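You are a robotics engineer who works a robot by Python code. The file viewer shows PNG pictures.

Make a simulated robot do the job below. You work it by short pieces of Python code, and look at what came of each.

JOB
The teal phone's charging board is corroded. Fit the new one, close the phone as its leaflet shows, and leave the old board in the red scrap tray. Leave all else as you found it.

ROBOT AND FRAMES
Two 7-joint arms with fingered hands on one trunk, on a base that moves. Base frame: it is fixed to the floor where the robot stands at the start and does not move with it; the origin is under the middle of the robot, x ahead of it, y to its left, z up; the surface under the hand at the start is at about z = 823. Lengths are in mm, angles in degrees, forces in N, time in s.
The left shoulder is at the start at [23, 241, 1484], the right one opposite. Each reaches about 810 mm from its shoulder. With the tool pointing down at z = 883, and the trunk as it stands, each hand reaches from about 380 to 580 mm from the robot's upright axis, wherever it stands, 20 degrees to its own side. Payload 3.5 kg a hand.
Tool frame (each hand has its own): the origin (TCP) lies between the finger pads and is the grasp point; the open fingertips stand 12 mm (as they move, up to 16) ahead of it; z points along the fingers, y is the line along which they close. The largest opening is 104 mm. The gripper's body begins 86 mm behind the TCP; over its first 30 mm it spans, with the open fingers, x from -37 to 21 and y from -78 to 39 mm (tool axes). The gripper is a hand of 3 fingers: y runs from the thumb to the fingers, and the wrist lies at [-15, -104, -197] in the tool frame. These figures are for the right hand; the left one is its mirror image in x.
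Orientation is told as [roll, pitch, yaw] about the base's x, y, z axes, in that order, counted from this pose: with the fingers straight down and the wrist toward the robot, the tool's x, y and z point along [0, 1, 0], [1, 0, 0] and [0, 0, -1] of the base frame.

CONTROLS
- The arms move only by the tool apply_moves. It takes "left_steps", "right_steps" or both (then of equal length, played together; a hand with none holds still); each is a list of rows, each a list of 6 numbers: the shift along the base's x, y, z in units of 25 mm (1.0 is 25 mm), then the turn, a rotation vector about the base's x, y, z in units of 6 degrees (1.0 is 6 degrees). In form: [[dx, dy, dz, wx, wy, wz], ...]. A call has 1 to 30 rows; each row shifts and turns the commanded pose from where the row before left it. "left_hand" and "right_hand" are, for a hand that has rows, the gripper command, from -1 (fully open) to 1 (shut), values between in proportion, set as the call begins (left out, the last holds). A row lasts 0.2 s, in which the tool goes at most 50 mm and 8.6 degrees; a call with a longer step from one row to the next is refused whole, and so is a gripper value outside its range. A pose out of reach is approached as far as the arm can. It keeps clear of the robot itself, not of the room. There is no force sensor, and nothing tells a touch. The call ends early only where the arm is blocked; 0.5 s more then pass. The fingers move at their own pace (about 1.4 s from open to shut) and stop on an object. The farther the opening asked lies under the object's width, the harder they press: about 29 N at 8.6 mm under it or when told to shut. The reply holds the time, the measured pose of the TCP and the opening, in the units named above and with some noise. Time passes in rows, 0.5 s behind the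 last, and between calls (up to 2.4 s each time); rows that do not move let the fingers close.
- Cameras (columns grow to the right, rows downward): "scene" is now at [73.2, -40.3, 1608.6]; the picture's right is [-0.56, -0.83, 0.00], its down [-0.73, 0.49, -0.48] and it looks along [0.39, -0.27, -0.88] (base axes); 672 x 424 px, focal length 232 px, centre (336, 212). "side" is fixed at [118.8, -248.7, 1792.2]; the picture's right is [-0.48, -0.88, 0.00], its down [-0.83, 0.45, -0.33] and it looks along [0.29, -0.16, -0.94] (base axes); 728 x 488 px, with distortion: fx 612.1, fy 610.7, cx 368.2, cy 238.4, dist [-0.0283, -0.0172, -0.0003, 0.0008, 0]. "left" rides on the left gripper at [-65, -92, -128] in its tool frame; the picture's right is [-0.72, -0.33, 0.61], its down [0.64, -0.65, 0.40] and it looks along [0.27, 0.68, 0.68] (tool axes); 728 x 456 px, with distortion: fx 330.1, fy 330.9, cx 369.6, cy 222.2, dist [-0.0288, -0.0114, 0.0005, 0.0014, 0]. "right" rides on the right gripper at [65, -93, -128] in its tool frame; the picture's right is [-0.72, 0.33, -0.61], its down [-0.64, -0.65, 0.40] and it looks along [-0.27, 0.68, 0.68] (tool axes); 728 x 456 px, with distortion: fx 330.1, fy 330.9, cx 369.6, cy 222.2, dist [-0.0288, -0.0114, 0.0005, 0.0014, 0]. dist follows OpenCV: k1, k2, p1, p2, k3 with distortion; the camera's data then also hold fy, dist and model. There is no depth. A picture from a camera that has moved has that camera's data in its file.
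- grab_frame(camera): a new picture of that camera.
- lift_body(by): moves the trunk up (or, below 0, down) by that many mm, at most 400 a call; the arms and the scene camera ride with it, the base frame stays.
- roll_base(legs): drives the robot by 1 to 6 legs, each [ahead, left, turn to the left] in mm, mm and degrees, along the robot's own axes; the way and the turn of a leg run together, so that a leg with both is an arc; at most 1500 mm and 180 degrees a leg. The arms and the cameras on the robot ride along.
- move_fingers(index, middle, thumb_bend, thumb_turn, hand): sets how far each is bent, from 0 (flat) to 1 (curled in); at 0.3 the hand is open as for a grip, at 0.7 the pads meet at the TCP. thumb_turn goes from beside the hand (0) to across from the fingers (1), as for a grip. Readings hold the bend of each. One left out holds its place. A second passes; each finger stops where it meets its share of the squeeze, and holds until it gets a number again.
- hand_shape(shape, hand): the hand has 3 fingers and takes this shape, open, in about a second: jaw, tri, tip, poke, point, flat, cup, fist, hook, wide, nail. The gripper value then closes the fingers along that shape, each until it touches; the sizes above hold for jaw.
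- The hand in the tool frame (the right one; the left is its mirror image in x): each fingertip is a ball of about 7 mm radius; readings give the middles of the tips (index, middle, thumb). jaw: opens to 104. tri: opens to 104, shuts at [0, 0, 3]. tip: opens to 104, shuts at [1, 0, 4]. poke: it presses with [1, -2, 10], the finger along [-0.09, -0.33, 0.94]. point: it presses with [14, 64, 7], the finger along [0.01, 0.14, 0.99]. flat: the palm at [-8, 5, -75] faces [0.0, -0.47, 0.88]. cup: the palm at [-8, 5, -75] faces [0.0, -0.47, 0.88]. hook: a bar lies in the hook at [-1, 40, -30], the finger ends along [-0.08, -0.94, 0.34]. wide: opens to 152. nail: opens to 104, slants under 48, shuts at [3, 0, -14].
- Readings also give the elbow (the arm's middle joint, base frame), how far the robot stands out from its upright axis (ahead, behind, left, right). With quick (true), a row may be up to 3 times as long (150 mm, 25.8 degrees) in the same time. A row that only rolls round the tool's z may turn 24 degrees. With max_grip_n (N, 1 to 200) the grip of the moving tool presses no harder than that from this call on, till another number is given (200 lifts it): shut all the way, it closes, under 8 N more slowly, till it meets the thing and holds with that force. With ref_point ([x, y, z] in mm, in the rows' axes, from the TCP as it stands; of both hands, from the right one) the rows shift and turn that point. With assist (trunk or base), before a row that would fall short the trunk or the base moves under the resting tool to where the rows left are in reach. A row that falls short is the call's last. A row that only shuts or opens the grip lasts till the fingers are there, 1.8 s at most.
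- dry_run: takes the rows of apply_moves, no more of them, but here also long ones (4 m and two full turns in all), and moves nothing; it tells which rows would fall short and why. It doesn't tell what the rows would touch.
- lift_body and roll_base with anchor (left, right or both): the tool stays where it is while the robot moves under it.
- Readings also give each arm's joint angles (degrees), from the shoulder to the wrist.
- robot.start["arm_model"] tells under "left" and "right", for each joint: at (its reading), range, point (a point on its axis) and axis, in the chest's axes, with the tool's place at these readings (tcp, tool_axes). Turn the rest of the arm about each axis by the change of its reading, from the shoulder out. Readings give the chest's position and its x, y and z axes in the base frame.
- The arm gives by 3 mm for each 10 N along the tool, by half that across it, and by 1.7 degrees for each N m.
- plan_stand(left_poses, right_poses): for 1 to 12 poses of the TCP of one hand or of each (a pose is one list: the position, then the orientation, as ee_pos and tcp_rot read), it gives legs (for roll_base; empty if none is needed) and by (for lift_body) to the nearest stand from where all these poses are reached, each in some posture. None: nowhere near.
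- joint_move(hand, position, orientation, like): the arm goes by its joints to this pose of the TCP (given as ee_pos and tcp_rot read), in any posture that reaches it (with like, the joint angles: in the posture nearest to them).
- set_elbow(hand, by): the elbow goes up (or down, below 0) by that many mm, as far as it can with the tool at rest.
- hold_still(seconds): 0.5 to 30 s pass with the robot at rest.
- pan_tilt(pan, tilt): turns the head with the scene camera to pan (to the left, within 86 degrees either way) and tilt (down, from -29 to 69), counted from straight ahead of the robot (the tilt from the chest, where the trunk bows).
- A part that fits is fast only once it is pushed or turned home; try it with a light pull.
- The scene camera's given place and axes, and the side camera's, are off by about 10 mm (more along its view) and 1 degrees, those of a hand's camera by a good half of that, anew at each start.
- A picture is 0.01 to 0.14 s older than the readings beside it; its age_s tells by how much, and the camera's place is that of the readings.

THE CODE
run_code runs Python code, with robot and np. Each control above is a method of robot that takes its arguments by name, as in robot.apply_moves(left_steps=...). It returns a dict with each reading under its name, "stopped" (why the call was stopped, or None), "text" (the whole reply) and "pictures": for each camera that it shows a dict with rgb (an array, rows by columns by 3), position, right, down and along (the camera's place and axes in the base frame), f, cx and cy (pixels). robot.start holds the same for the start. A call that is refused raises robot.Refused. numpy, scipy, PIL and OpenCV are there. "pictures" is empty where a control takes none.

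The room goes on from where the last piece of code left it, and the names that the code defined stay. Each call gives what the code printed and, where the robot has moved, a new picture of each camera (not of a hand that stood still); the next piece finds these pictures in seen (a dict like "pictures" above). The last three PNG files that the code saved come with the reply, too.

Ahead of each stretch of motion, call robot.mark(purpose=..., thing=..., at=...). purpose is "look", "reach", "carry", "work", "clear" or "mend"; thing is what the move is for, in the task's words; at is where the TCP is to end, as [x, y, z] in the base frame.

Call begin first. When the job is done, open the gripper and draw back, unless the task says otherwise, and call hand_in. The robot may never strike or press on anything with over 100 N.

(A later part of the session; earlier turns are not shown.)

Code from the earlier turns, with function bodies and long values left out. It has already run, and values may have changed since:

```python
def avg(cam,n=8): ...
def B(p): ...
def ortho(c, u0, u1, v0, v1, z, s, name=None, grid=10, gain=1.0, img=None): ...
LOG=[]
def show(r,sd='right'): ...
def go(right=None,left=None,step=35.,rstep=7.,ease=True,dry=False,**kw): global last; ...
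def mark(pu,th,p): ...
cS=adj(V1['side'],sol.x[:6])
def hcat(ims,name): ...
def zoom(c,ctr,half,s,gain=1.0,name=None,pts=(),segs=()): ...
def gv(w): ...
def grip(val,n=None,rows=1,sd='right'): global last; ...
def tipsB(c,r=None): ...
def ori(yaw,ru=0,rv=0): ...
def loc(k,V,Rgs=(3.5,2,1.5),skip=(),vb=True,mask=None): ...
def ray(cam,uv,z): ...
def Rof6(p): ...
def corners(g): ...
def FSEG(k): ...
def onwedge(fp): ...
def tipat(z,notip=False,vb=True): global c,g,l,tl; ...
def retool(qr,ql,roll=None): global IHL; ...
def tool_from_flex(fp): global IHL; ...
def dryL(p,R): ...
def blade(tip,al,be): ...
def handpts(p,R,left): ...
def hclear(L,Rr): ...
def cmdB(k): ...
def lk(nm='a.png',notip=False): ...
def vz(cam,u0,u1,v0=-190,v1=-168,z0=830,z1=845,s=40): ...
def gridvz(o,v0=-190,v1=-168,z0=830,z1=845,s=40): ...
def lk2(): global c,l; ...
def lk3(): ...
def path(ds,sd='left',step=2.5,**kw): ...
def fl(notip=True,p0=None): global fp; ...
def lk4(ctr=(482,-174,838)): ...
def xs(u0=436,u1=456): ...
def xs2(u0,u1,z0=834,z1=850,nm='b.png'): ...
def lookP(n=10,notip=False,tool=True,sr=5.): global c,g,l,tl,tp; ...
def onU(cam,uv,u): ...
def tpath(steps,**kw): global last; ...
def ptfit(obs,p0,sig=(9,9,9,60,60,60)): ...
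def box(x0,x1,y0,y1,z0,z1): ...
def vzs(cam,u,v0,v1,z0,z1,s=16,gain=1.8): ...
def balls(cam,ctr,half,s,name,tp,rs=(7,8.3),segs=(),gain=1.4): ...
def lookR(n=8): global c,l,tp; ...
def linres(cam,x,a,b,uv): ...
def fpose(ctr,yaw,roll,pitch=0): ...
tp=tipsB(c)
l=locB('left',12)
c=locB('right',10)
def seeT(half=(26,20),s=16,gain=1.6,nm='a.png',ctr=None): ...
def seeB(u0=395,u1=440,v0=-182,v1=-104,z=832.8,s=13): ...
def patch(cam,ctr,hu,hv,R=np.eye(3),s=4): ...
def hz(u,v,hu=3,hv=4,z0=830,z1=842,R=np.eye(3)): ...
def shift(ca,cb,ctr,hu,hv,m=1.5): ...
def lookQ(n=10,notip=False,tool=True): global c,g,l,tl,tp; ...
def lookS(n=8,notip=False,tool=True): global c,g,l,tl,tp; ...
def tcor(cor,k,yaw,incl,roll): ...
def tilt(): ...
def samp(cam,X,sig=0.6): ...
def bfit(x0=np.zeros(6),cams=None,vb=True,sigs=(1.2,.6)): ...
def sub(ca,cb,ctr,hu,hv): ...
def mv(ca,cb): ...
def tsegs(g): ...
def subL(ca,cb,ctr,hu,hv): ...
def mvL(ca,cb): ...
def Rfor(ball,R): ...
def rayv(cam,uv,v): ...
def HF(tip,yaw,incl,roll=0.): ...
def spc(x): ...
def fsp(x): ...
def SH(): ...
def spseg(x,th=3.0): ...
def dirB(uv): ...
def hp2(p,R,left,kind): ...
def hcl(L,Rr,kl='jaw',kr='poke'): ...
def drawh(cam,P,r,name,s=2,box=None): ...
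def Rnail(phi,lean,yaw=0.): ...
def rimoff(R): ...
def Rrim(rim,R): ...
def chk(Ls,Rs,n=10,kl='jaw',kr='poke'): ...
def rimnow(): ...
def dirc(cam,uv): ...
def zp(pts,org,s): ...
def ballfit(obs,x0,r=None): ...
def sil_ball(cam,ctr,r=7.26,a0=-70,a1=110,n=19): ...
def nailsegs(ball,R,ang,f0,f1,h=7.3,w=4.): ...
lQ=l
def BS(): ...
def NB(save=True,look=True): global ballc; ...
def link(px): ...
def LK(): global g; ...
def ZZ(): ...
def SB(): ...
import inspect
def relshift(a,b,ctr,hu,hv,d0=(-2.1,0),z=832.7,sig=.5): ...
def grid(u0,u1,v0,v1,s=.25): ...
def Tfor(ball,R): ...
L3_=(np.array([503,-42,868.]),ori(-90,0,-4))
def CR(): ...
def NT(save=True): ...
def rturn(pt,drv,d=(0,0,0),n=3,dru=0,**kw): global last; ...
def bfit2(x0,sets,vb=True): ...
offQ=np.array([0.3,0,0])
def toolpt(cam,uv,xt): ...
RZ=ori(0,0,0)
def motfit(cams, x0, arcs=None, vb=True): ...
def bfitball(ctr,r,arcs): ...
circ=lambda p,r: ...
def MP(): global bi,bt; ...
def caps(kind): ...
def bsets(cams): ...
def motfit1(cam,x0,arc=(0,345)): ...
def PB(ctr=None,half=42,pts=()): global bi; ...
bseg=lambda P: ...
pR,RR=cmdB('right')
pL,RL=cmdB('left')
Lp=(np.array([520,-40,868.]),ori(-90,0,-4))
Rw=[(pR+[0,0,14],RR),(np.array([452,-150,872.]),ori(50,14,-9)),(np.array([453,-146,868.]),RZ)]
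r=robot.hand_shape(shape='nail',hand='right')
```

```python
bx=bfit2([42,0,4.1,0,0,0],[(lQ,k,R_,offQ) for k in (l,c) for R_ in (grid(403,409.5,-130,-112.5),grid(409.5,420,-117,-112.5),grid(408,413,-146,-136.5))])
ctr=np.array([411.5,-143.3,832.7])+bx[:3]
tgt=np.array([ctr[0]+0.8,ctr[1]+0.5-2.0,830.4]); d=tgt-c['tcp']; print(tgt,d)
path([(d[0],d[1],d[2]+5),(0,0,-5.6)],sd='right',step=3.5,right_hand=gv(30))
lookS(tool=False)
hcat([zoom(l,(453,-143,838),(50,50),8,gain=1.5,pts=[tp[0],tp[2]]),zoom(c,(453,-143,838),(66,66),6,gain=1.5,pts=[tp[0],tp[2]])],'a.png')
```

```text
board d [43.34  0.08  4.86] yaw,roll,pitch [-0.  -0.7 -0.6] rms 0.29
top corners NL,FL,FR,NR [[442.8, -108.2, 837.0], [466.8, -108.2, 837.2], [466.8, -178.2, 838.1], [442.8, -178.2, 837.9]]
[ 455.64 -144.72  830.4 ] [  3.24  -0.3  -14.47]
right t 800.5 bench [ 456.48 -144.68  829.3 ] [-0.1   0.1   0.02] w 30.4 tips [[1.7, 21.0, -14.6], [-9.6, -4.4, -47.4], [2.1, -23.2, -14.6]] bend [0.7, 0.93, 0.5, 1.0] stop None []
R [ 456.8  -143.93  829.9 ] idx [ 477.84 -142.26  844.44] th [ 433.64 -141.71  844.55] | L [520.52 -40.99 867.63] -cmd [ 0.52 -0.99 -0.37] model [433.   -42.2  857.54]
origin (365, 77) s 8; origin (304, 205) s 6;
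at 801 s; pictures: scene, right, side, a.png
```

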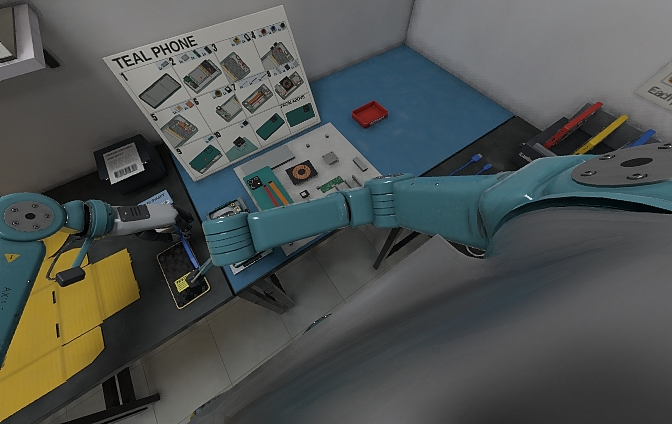

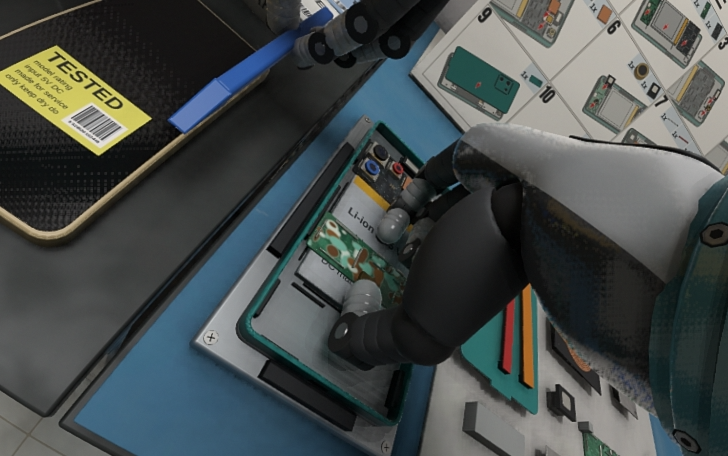

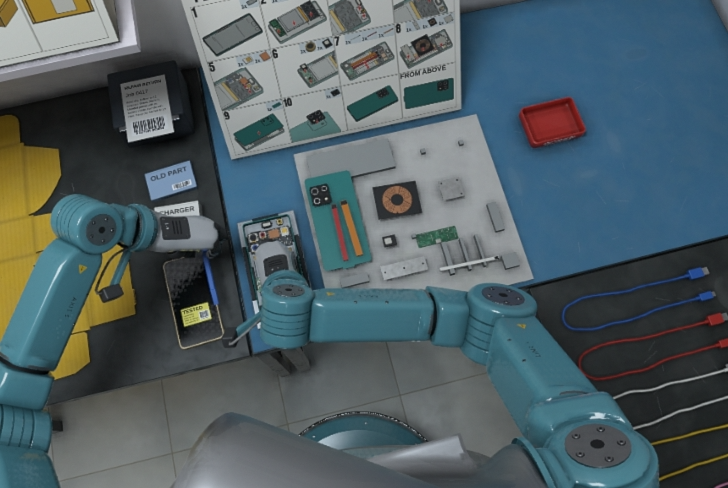

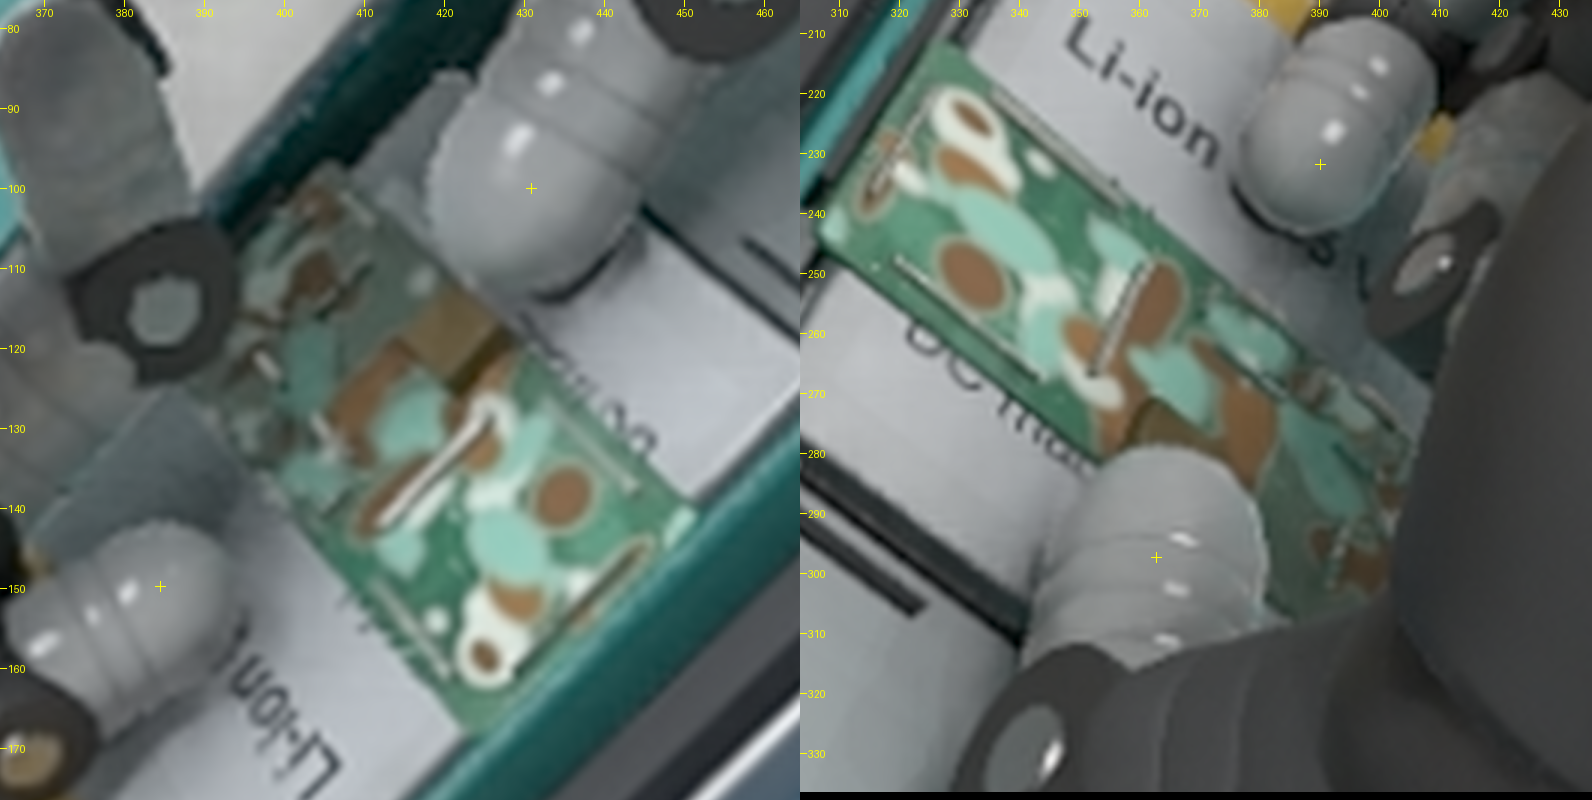

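```python
rturn((434,-142,836),1.7,(-0.5,0,-0.4),2)
grip(1.0,5,rows=7)
mark('carry','old charging board',(618,-670,850))
path([(0,0,12)],sd='right',step=4)
lookS(tool=False)
hcat([zoom(l,(453,-143,845),(50,50),8,gain=1.5,pts=[tp[0],tp[2]]),zoom(c,(453,-143,848),(80,80),5,gain=1.5,pts=[tp[0],tp[2]])],'a.png')
bx=bfit2([44,0,17,0,0,0],[(lQ,k,R_,offQ) for k in (l,c) for R_ in (grid(403,409.5,-130,-112.5),grid(409.5,420,-117,-112.5))])
```

```text
right t 801.2 bench [ 457.82 -143.91  829.  ] [ 0.1   1.3  -0.18] w 31.1 tips [[1.6, 22.3, -15.0], [-9.6, -4.4, -47.4], [2.1, -23.2, -14.6]] bend [0.71, 0.93, 0.5, 1.0] stop None []
right t 803.5 bench [ 457.95 -143.98  829.4 ] [ 0.1   1.4  -0.18] w 20.6 tips [[3.2, 16.8, -14.0], [-8.8, -4.2, -55.9], [2.6, -17.8, -14.5]] bend [0.72, 0.99, 0.5, 1.0] stop None []
right t 804.4 bench [ 456.7  -143.59  840.3 ] [-0.1   1.4   0.02] w 19.1 tips [[3.2, 16.8, -14.0], [-8.8, -4.2, -55.9], [2.6, -17.8, -14.5]] bend [0.72, 0.99, 0.5, 1.0] stop None []
R [ 455.98 -143.59  839.95] idx [ 473.17 -140.44  853.49] th [ 438.59 -140.96  854.94] | L [520.56 -40.86 867.85] -cmd [ 0.56 -0.86 -0.15] model [433.04 -42.1  857.77]
origin (359, 71) s 8; origin (290, 191) s 5; board d [44.36  0.87 14.34] yaw,roll,pitch [-1.4 -5.6  0.6] rms 0.28
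top corners NL,FL,FR,NR [[444.7, -107.3, 843.8], [468.7, -107.9, 843.5], [467.1, -177.5, 850.3], [443.1, -177.0, 850.6]]
at 804 s; pictures: scene, right, side, a.png
```

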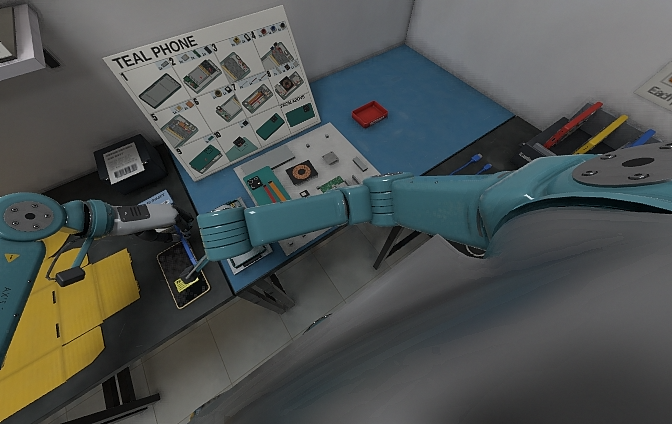

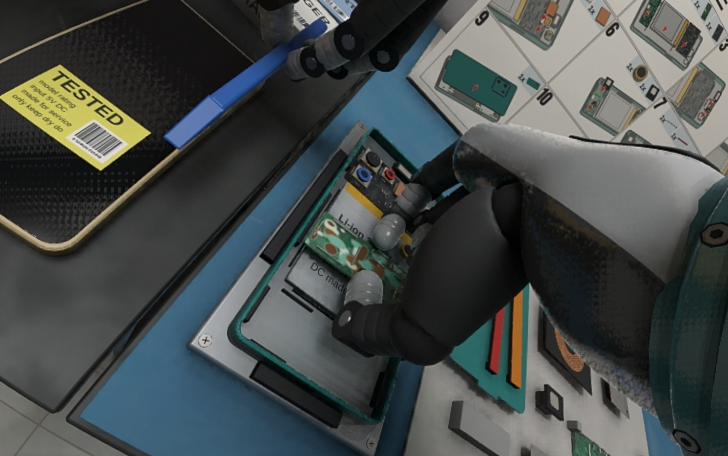

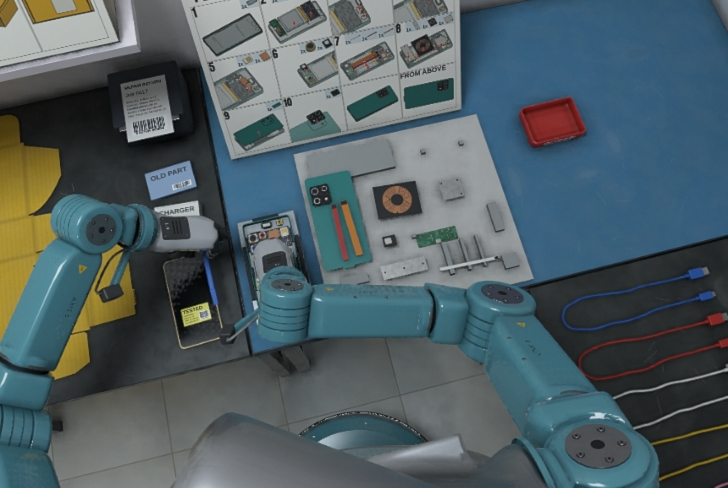

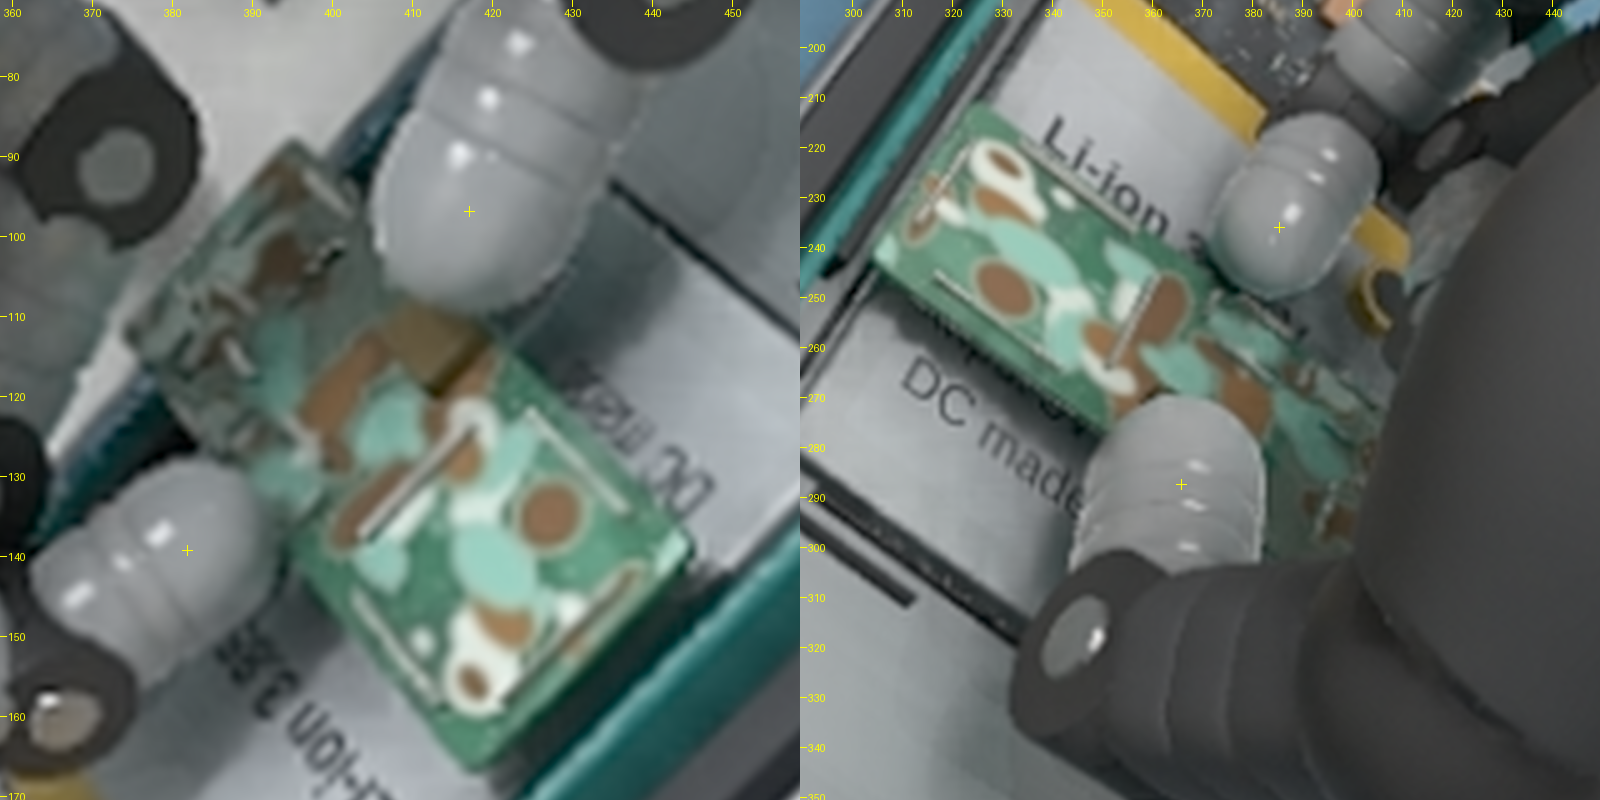

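```python
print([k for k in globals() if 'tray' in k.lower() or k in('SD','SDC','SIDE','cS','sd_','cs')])
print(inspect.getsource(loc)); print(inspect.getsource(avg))
for nm in ('cs','cS','sd_','sc'):
    k=globals()[nm]; print(nm,B(k['position']).round(1),k['rgb'].shape)
V_={k:avg(k,8) for k in ('side','scene')}
hcat([zoom(V_['side'],(552,122),(45,36),9),zoom(l,(240,76),(26,36),9),zoom(V_['scene'],(369,114),(24,24),13)],'a.png')
```

```text
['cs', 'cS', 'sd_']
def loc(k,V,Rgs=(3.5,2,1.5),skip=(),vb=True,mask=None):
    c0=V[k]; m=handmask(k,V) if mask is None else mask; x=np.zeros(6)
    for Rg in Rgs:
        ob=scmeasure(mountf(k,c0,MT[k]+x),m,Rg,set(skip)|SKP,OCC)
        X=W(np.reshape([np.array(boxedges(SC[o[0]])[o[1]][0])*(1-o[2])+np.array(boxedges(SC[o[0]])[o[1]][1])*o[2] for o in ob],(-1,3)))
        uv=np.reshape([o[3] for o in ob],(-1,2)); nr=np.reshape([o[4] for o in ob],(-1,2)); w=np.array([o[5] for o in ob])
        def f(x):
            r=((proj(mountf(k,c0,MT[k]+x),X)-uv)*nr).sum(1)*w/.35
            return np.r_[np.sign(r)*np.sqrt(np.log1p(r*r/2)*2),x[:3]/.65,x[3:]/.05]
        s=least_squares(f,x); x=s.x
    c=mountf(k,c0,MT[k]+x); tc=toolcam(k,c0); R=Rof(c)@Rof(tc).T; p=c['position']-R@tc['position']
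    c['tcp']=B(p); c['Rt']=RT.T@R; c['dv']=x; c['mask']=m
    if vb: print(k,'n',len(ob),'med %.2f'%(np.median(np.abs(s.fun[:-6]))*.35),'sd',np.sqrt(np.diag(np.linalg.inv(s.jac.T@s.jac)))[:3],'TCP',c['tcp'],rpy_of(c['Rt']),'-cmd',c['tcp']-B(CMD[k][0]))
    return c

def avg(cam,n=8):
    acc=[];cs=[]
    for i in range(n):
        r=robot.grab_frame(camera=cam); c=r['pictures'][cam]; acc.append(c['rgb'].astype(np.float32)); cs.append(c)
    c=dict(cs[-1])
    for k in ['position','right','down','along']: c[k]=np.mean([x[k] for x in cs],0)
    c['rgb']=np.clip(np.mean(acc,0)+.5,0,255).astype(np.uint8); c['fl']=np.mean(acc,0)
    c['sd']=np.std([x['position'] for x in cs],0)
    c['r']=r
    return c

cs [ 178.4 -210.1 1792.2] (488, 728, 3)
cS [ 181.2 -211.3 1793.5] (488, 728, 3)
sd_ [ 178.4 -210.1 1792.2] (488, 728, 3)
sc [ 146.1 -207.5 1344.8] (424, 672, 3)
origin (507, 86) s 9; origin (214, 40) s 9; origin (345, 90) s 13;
at 804 s; pictures: a.png
```

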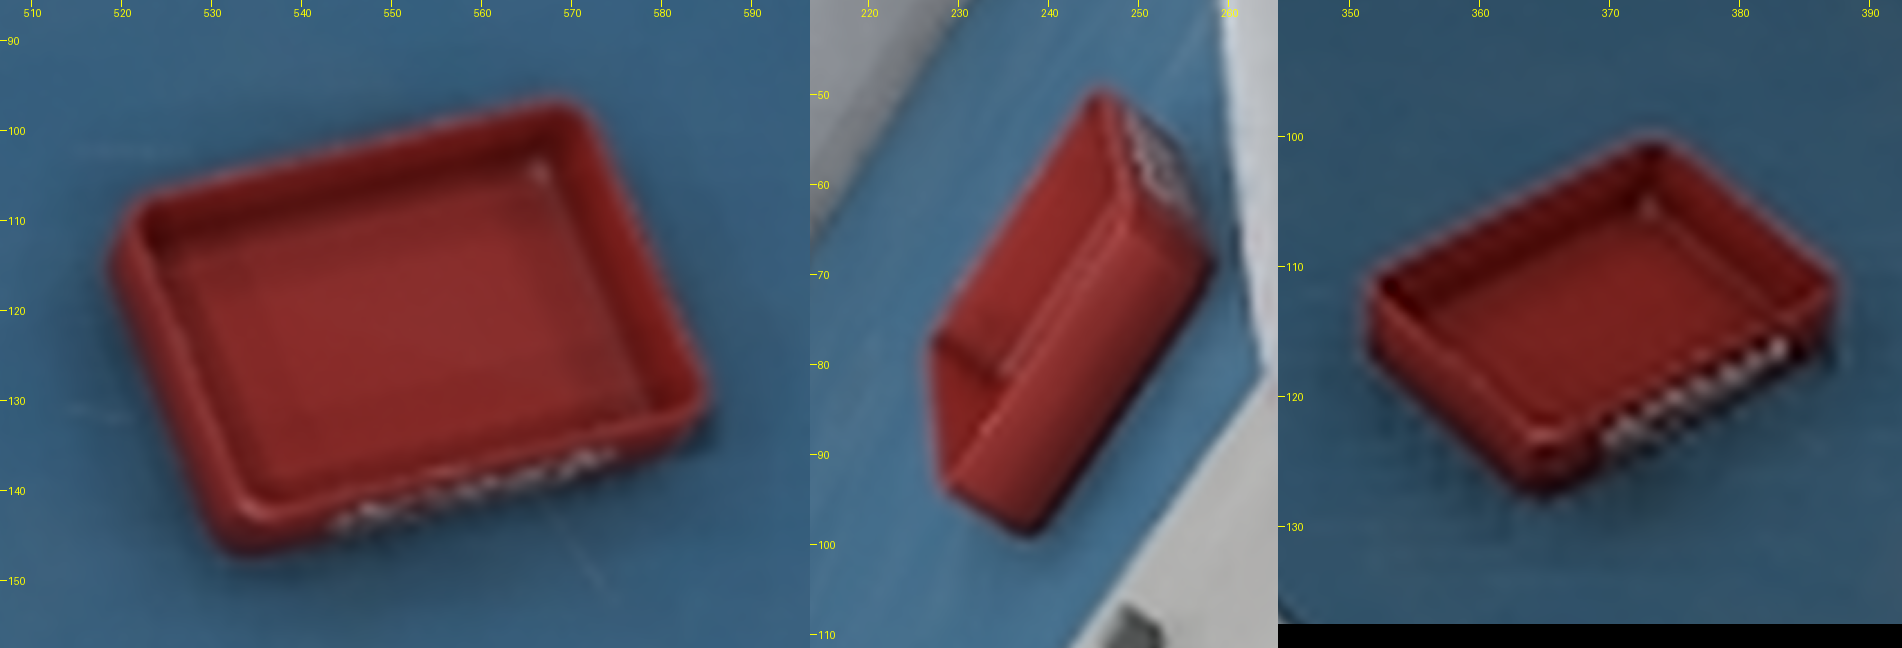

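```python
def triN(obs):
    A=np.zeros((3,3)); b=np.zeros(3); rs=[dirc(k,uv) for k,uv in obs]
    for C,d in rs: M=np.eye(3)-np.outer(d,d); A+=M; b+=M@C
    x=np.linalg.solve(A,b); return x.round(1),[round(float(np.linalg.norm(np.cross(x-C,d))),1) for C,d in rs]
for nm,a,b in (('NL',(534.5,143),(249,62)),('FL',(521.5,108.5),(228.7,93.5)),('FR',(570.5,96.5),(226.8,77)),('NR',(585.3,131),(246,49.5))):
    print(nm,triN([(cS,a),(l,b)]))
for yaw in (0,-20,-35):
    print(yaw); go(right=[((470,-190,875),ori(0,0,1)),((560,-480,885),ori(yaw/2)),((618,-670,872),ori(yaw)),((618,-670,838),ori(yaw))],dry=True)
```

```text
NL (array([ 585.2, -618.3,  845.1]), [1.1, 1.1])
FL (array([ 655.9, -618.5,  843.8]), [1.2, 1.2])
FR (array([ 658.1, -711.8,  844.5]), [1.8, 1.8])
NR (array([ 588.3, -714.7,  842.3]), [1.1, 1.1])
0
19 every row is in reach
right fingertips at the last pose, as now bent (base frame): [[444.0, -806.0, 851.0], [420.0, -812.0, 893.0], [410.0, -797.0, 852.0]]
-20
19 every row is in reach
right fingertips at the last pose, as now bent (base frame): [[442.0, -812.0, 851.0], [418.0, -809.0, 893.0], [414.0, -791.0, 852.0]]
-35
19 every row is in reach
right fingertips at the last pose, as now bent (base frame): [[440.0, -815.0, 851.0], [417.0, -807.0, 893.0], [417.0, -789.0, 852.0]]
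at 804 s; pictures: scene, side
```

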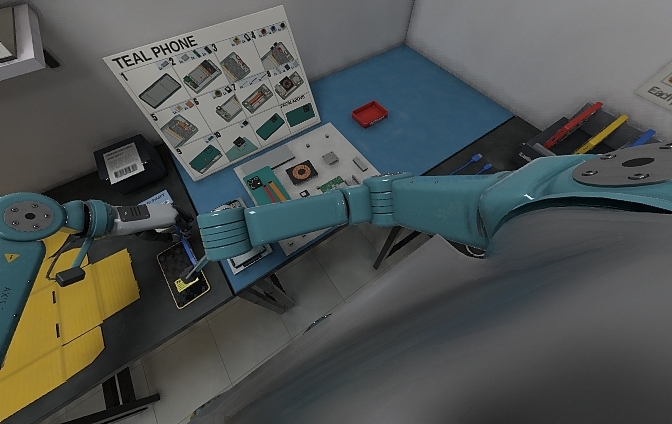

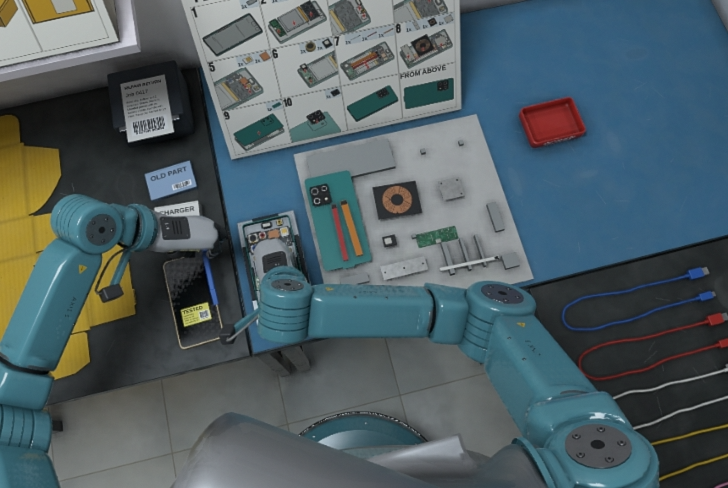

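```python
RTR=ori(0,-35,1)
go(right=[((462,-160,872),ori(0,0,1)),((545,-400,885),ori(0,-12,1)),((612,-630,878),ori(0,-31,1)),((622,-663,862),RTR)],step=32,rstep=4)
V_={k:avg(k,8) for k in ('side','right','left')}
c=loc('right',V_); tp=tipsB(c); print(tp)
TRAY=np.array([[586,-618.5,844],[656,-618.5,844],[657.5,-712.5,844],[587.5,-713.5,844],[586,-618.5,844]]); tsg=list(zip(TRAY[:-1],TRAY[1:]))
hcat([zoom(c,(622,-660,845),(130,110),3.6,gain=1.3,segs=tsg,pts=[tp[0],tp[2]]),zoom(l,(622,-660,850),(40,50),8,gain=1.3,segs=tsg,pts=[tp[0],tp[2]])],'a.png')
```

```text
right t 808.6 bench [ 621.45 -660.44  862.  ] [-34.9    0.7   -0.68] w 19.0 tips [[3.3, 15.8, -14.0], [-8.8, -4.2, -55.9], [2.6, -17.8, -14.5]] bend [0.72, 0.99, 0.5, 1.0] stop None []
right n 11 med 0.10 sd [0.29 0.35 0.55] TCP [ 623.63 -660.08  863.11] [-35.02   0.66  -0.69] -cmd [1.63 2.92 1.11]
[[ 639.66 -649.54  872.5 ]
 [ 620.31 -635.17  913.99]
 [ 606.08 -649.42  873.7 ]]
origin (203, 161) s 3.6; origin (194, 20) s 8;
at 809 s; pictures: scene, right, side, a.png
```

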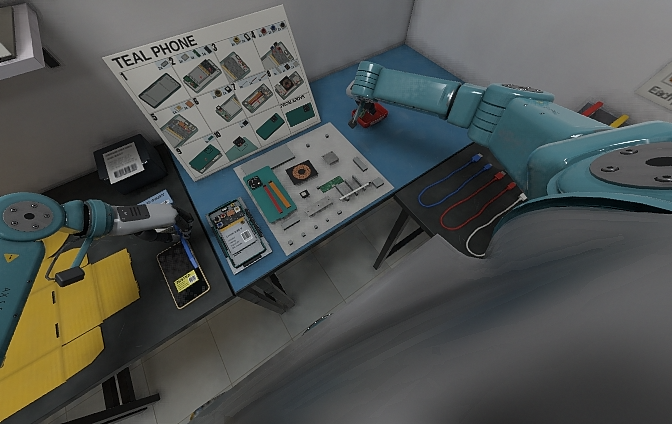

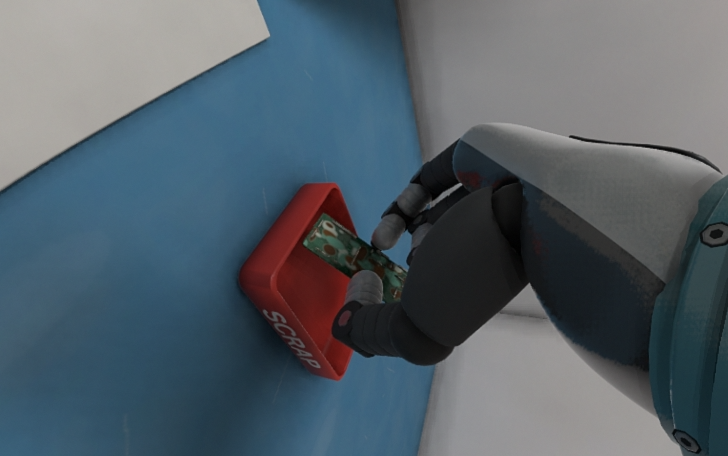

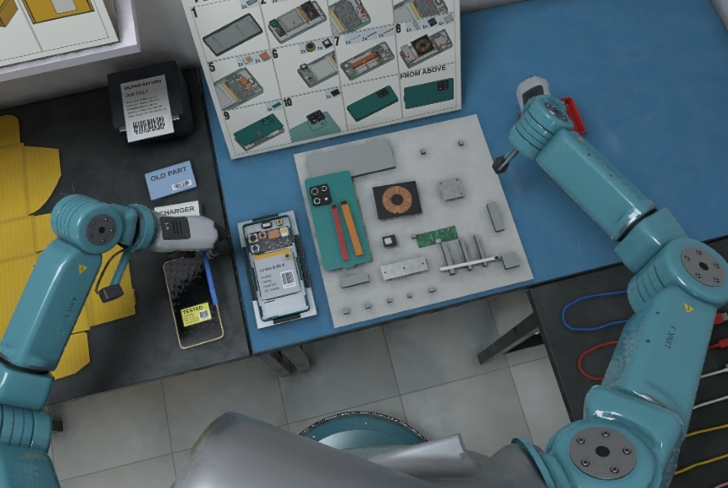

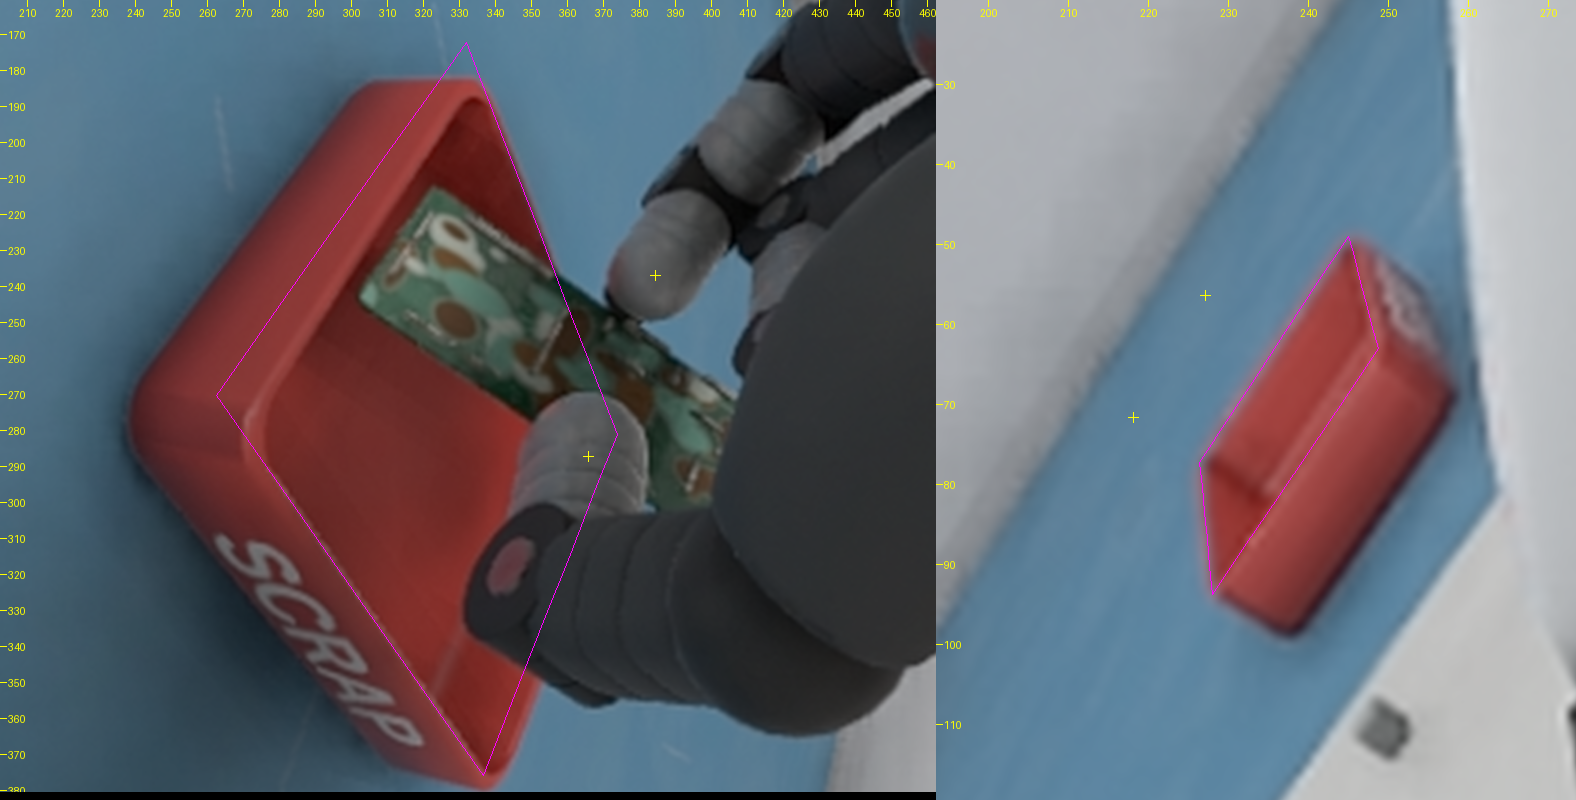

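```python
path([(-1,-7,-4),(0,0,-12.5)],sd='right',step=4)
mark('clear','old charging board',(600,-630,880))
grip(gv(32),10,rows=3)
path([(0,6,18)],sd='right',step=7)
V_={k:avg(k,6) for k in ('right','left')}
c=loc('right',V_); zoom(c,(622,-660,840),(130,110),4.5,gain=1.3,name='a.png')
```

```text
right t 810.1 bench [ 620.56 -668.43  844.3 ] [-34.9    0.7   -0.68] w 18.9 tips [[3.3, 15.8, -14.0], [-8.7, -2.8, -57.7], [1.8, -18.3, -14.7]] bend [0.72, 1.0, 0.5, 1.0] stop None []
right t 811.7 bench [ 620.51 -668.24  844.5 ] [-34.9    0.7   -0.68] w 31.9 tips [[2.3, 22.7, -13.6], [-9.2, -3.6, -47.6], [1.9, -23.9, -15.3]] bend [0.7, 0.93, 0.5, 1.0] stop None []
right t 812.7 bench [ 618.57 -662.45  864.1 ] [-35.     0.5   -0.68] w 31.9 tips [[2.3, 22.7, -13.6], [-9.2, -3.6, -47.6], [1.9, -23.9, -15.3]] bend [0.7, 0.93, 0.5, 1.0] stop None []
right n 10 med 0.08 sd [0.61 0.44 0.55] TCP [ 618.86 -662.54  864.69] [-34.99   0.61  -0.66] -cmd [-2.14  1.46  1.19]
origin (195, 150) s 4.5;
at 813 s; pictures: scene, right, side, a.png
```

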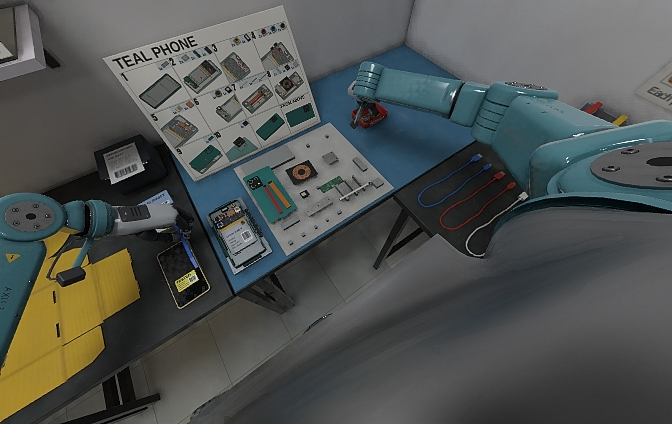

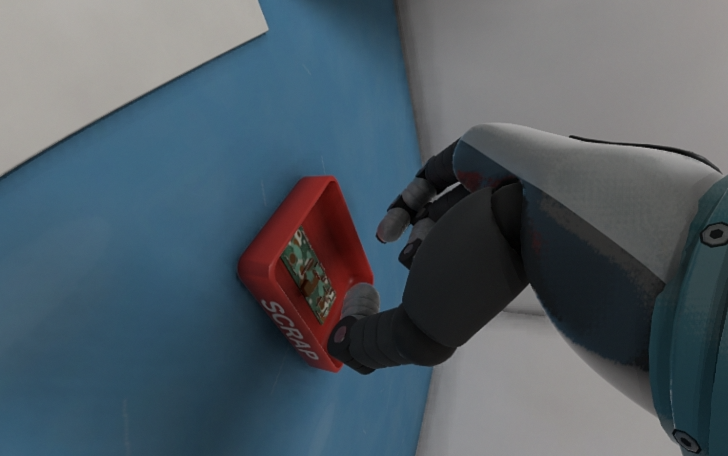

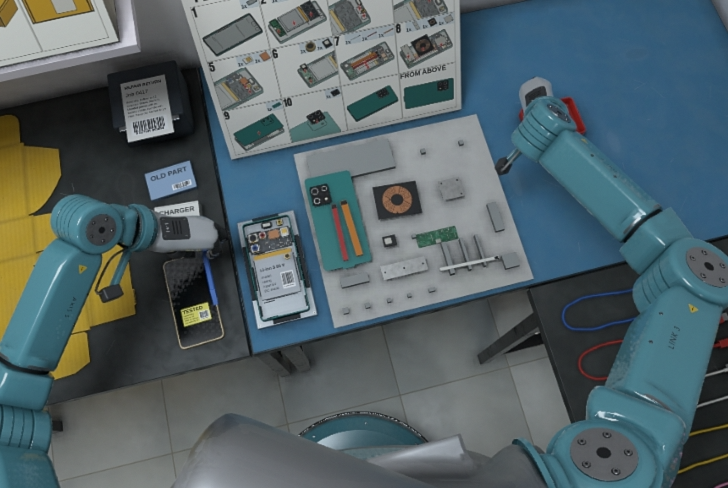

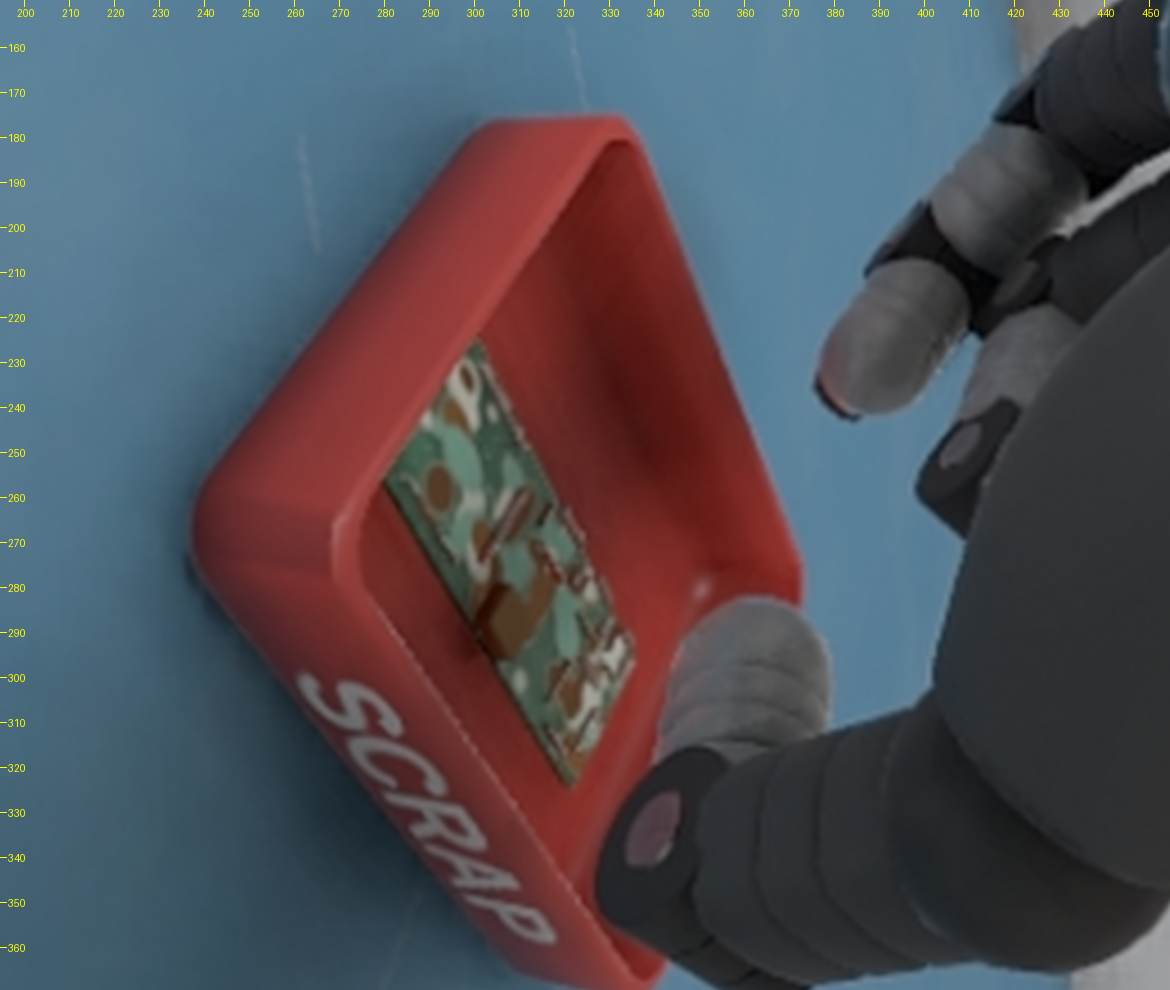

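```python
C_,d_=dirc(l,(355.2,157.0)); 
for vv in (-133,-135,-137): print((C_+d_*(vv-C_[1])/d_[1]-np.array([452.4,-144.42,844.87])).round(1))
mark('reach','new charging board',(468,-402,818))
go(right=[((590,-610,880),ori(0,-25,0)),((500,-450,868),ori(0,-4,0)),((469,-403,845),RZ)],step=36,rstep=5,right_hand=gv(29))
lookS(tool=False)
ortho(c,395,540,-470,-365,824,9,'a.png',10,1.3); ortho(c,395,540,-470,-365,834,9,'b.png',10,1.3)
```

```text
[39.2 11.4 20.1]
[39.8  9.4 18.8]
[40.3  7.4 17.4]
right t 815.2 bench [ 470.68 -397.04  844.1 ] [-0.2   0.1  -0.28] w 28.6 tips [[1.2, 21.5, -13.1], [-8.8, -3.9, -48.7], [1.8, -21.5, -15.0]] bend [0.7, 0.93, 0.5, 1.0] stop None []
R [ 471.63 -398.86  844.19] idx [ 493.15 -397.71  857.25] th [ 450.16 -396.88  859.21] | L [520.8  -40.52 868.1 ] -cmd [ 0.8  -0.52  0.1 ] model [433.28 -41.75 858.02]
at 815 s; pictures: scene, right, side, a.png, b.png
```

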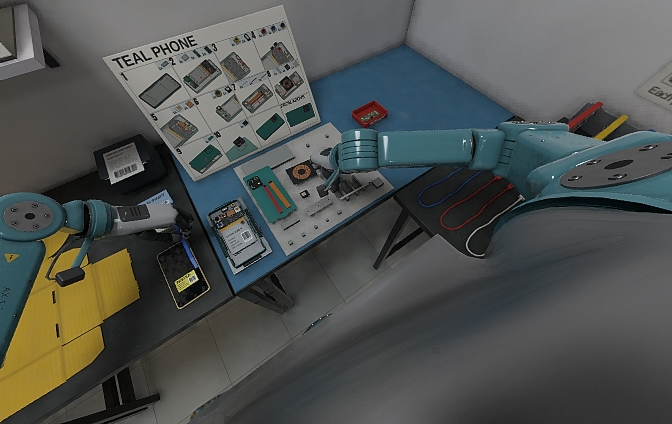

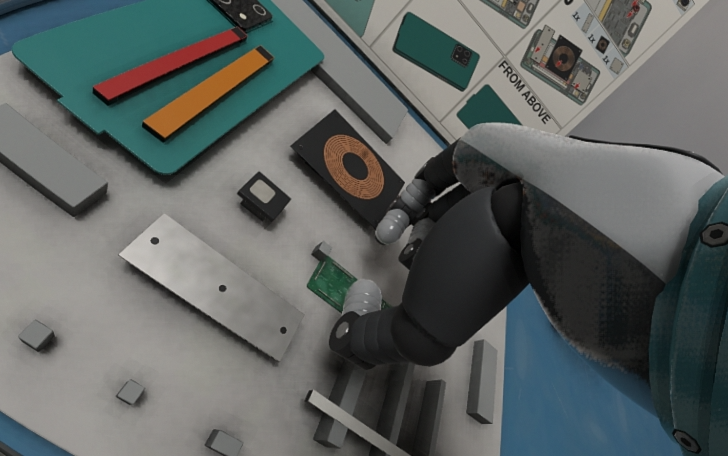

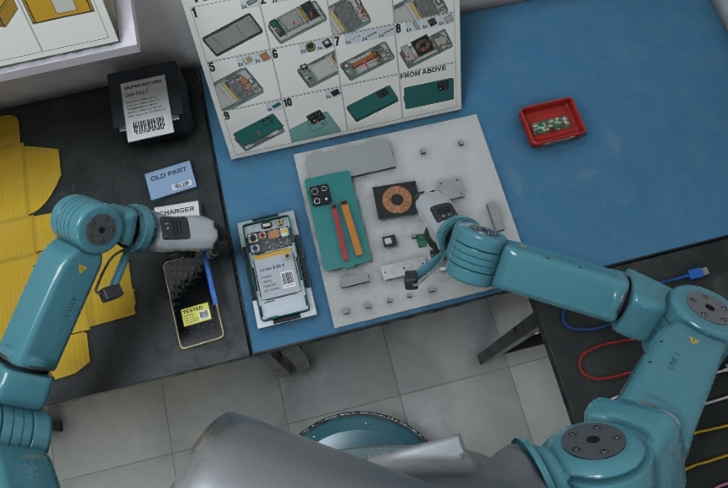

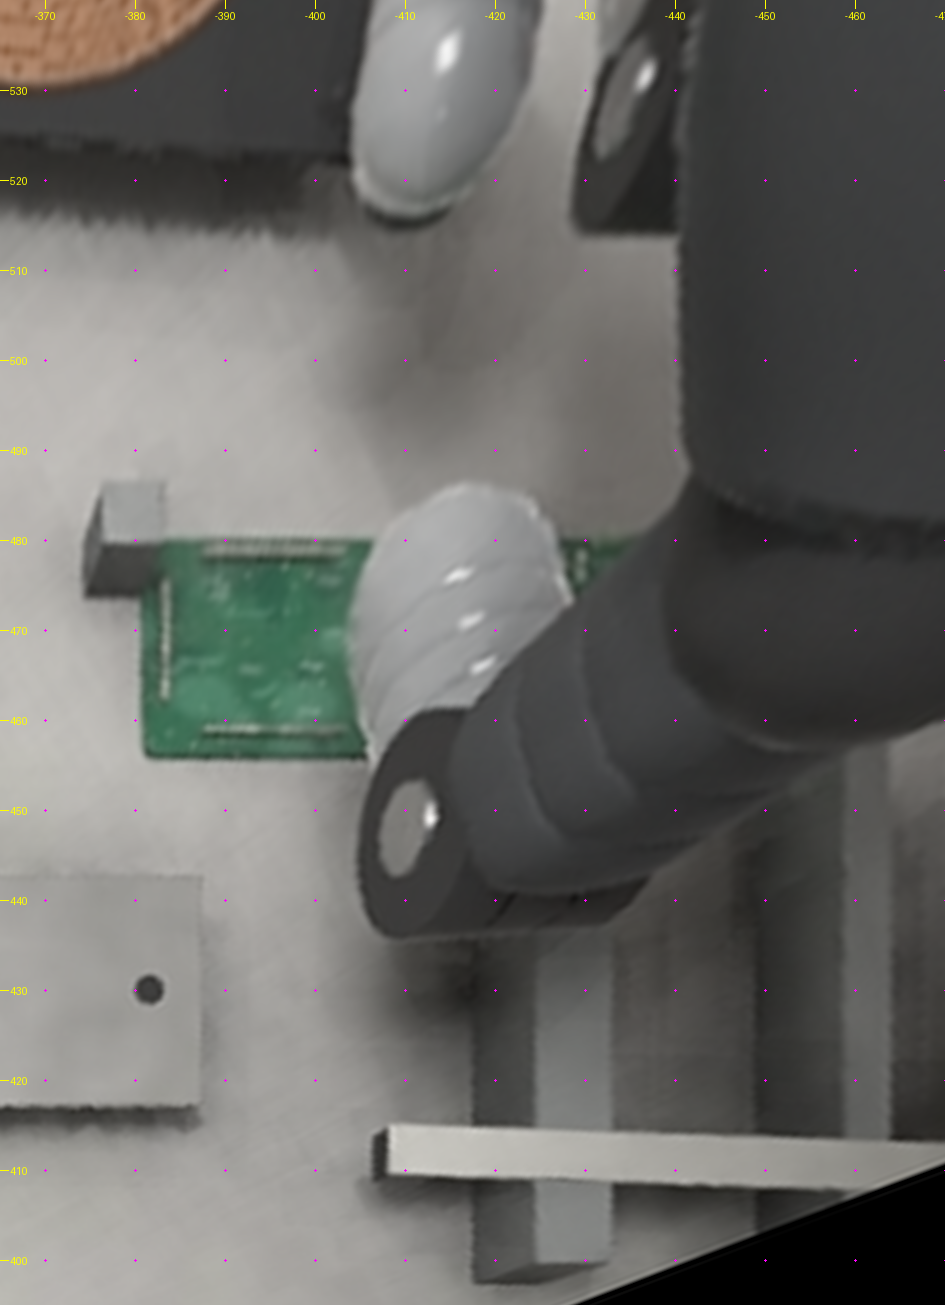

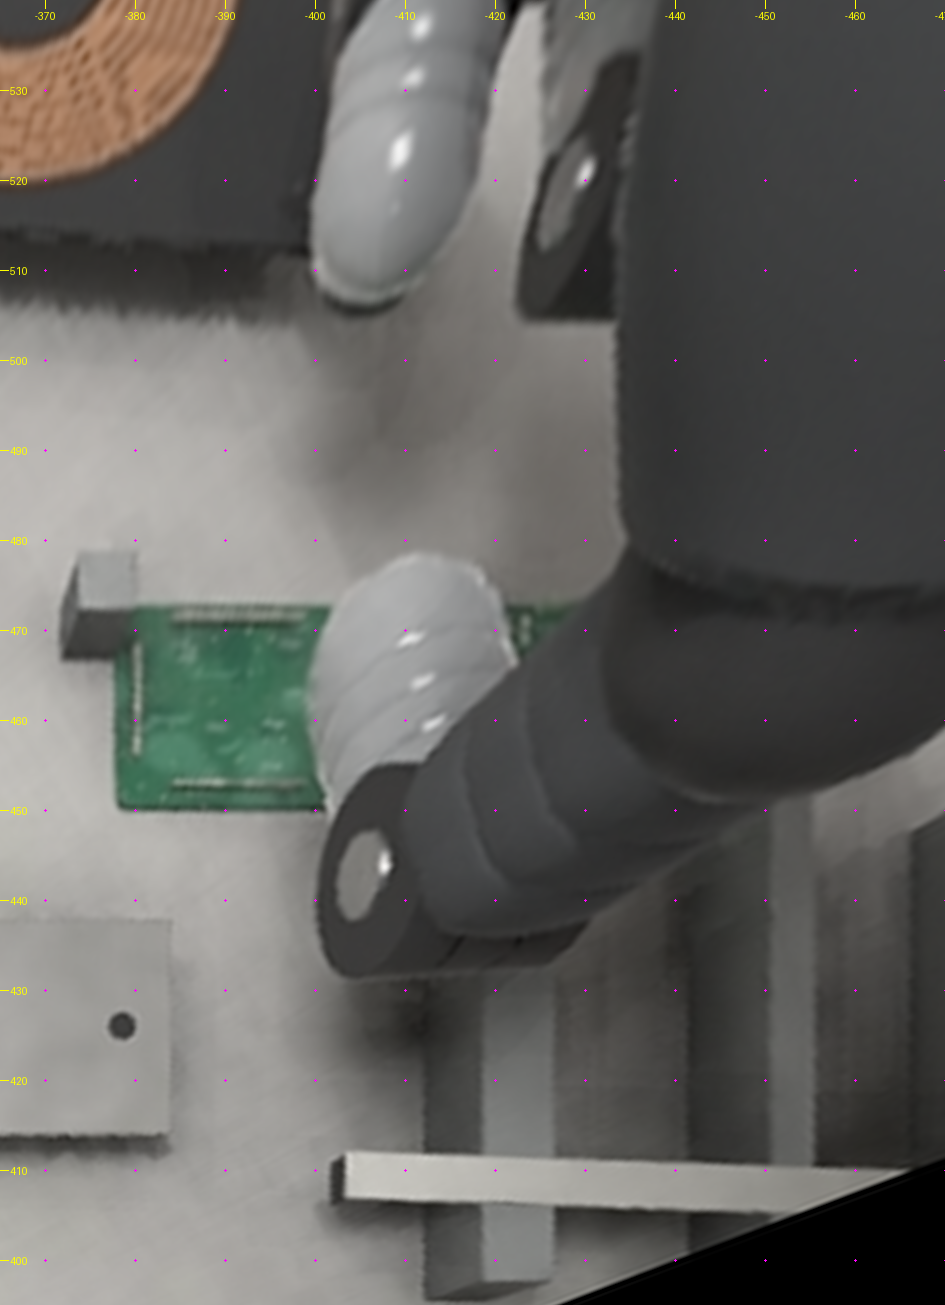

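```python
cNB=c
rturn(c['tcp'],0.5,(-4.5,-6.2,-18.8),5,right_hand=gv(26.5))
lookS(tool=False); print(c['tcp']-cmdB('right')[0])
zoom(c,(468,-405,828),(110,110),5,gain=1.3,name='a.png',pts=[tp[0],tp[2]])
```

```text
right t 816.5 bench [ 465.66 -407.78  825.1 ] [ 0.    0.5  -0.18] w 26.4 tips [[2.6, 21.5, -14.4], [-9.0, -3.7, -47.3], [2.3, -21.7, -15.8]] bend [0.71, 0.93, 0.5, 1.0] stop None []
R [ 466.55 -408.13  825.54] idx [ 488.19 -405.6   839.73] th [ 445.01 -405.74  841.54] | L [520.67 -40.62 868.13] -cmd [ 0.67 -0.62  0.13] model [433.15 -41.84 858.05]
[ 2.05  1.07 -0.66]
origin (253, 154) s 5;
at 817 s; pictures: scene, right, side, a.png
```

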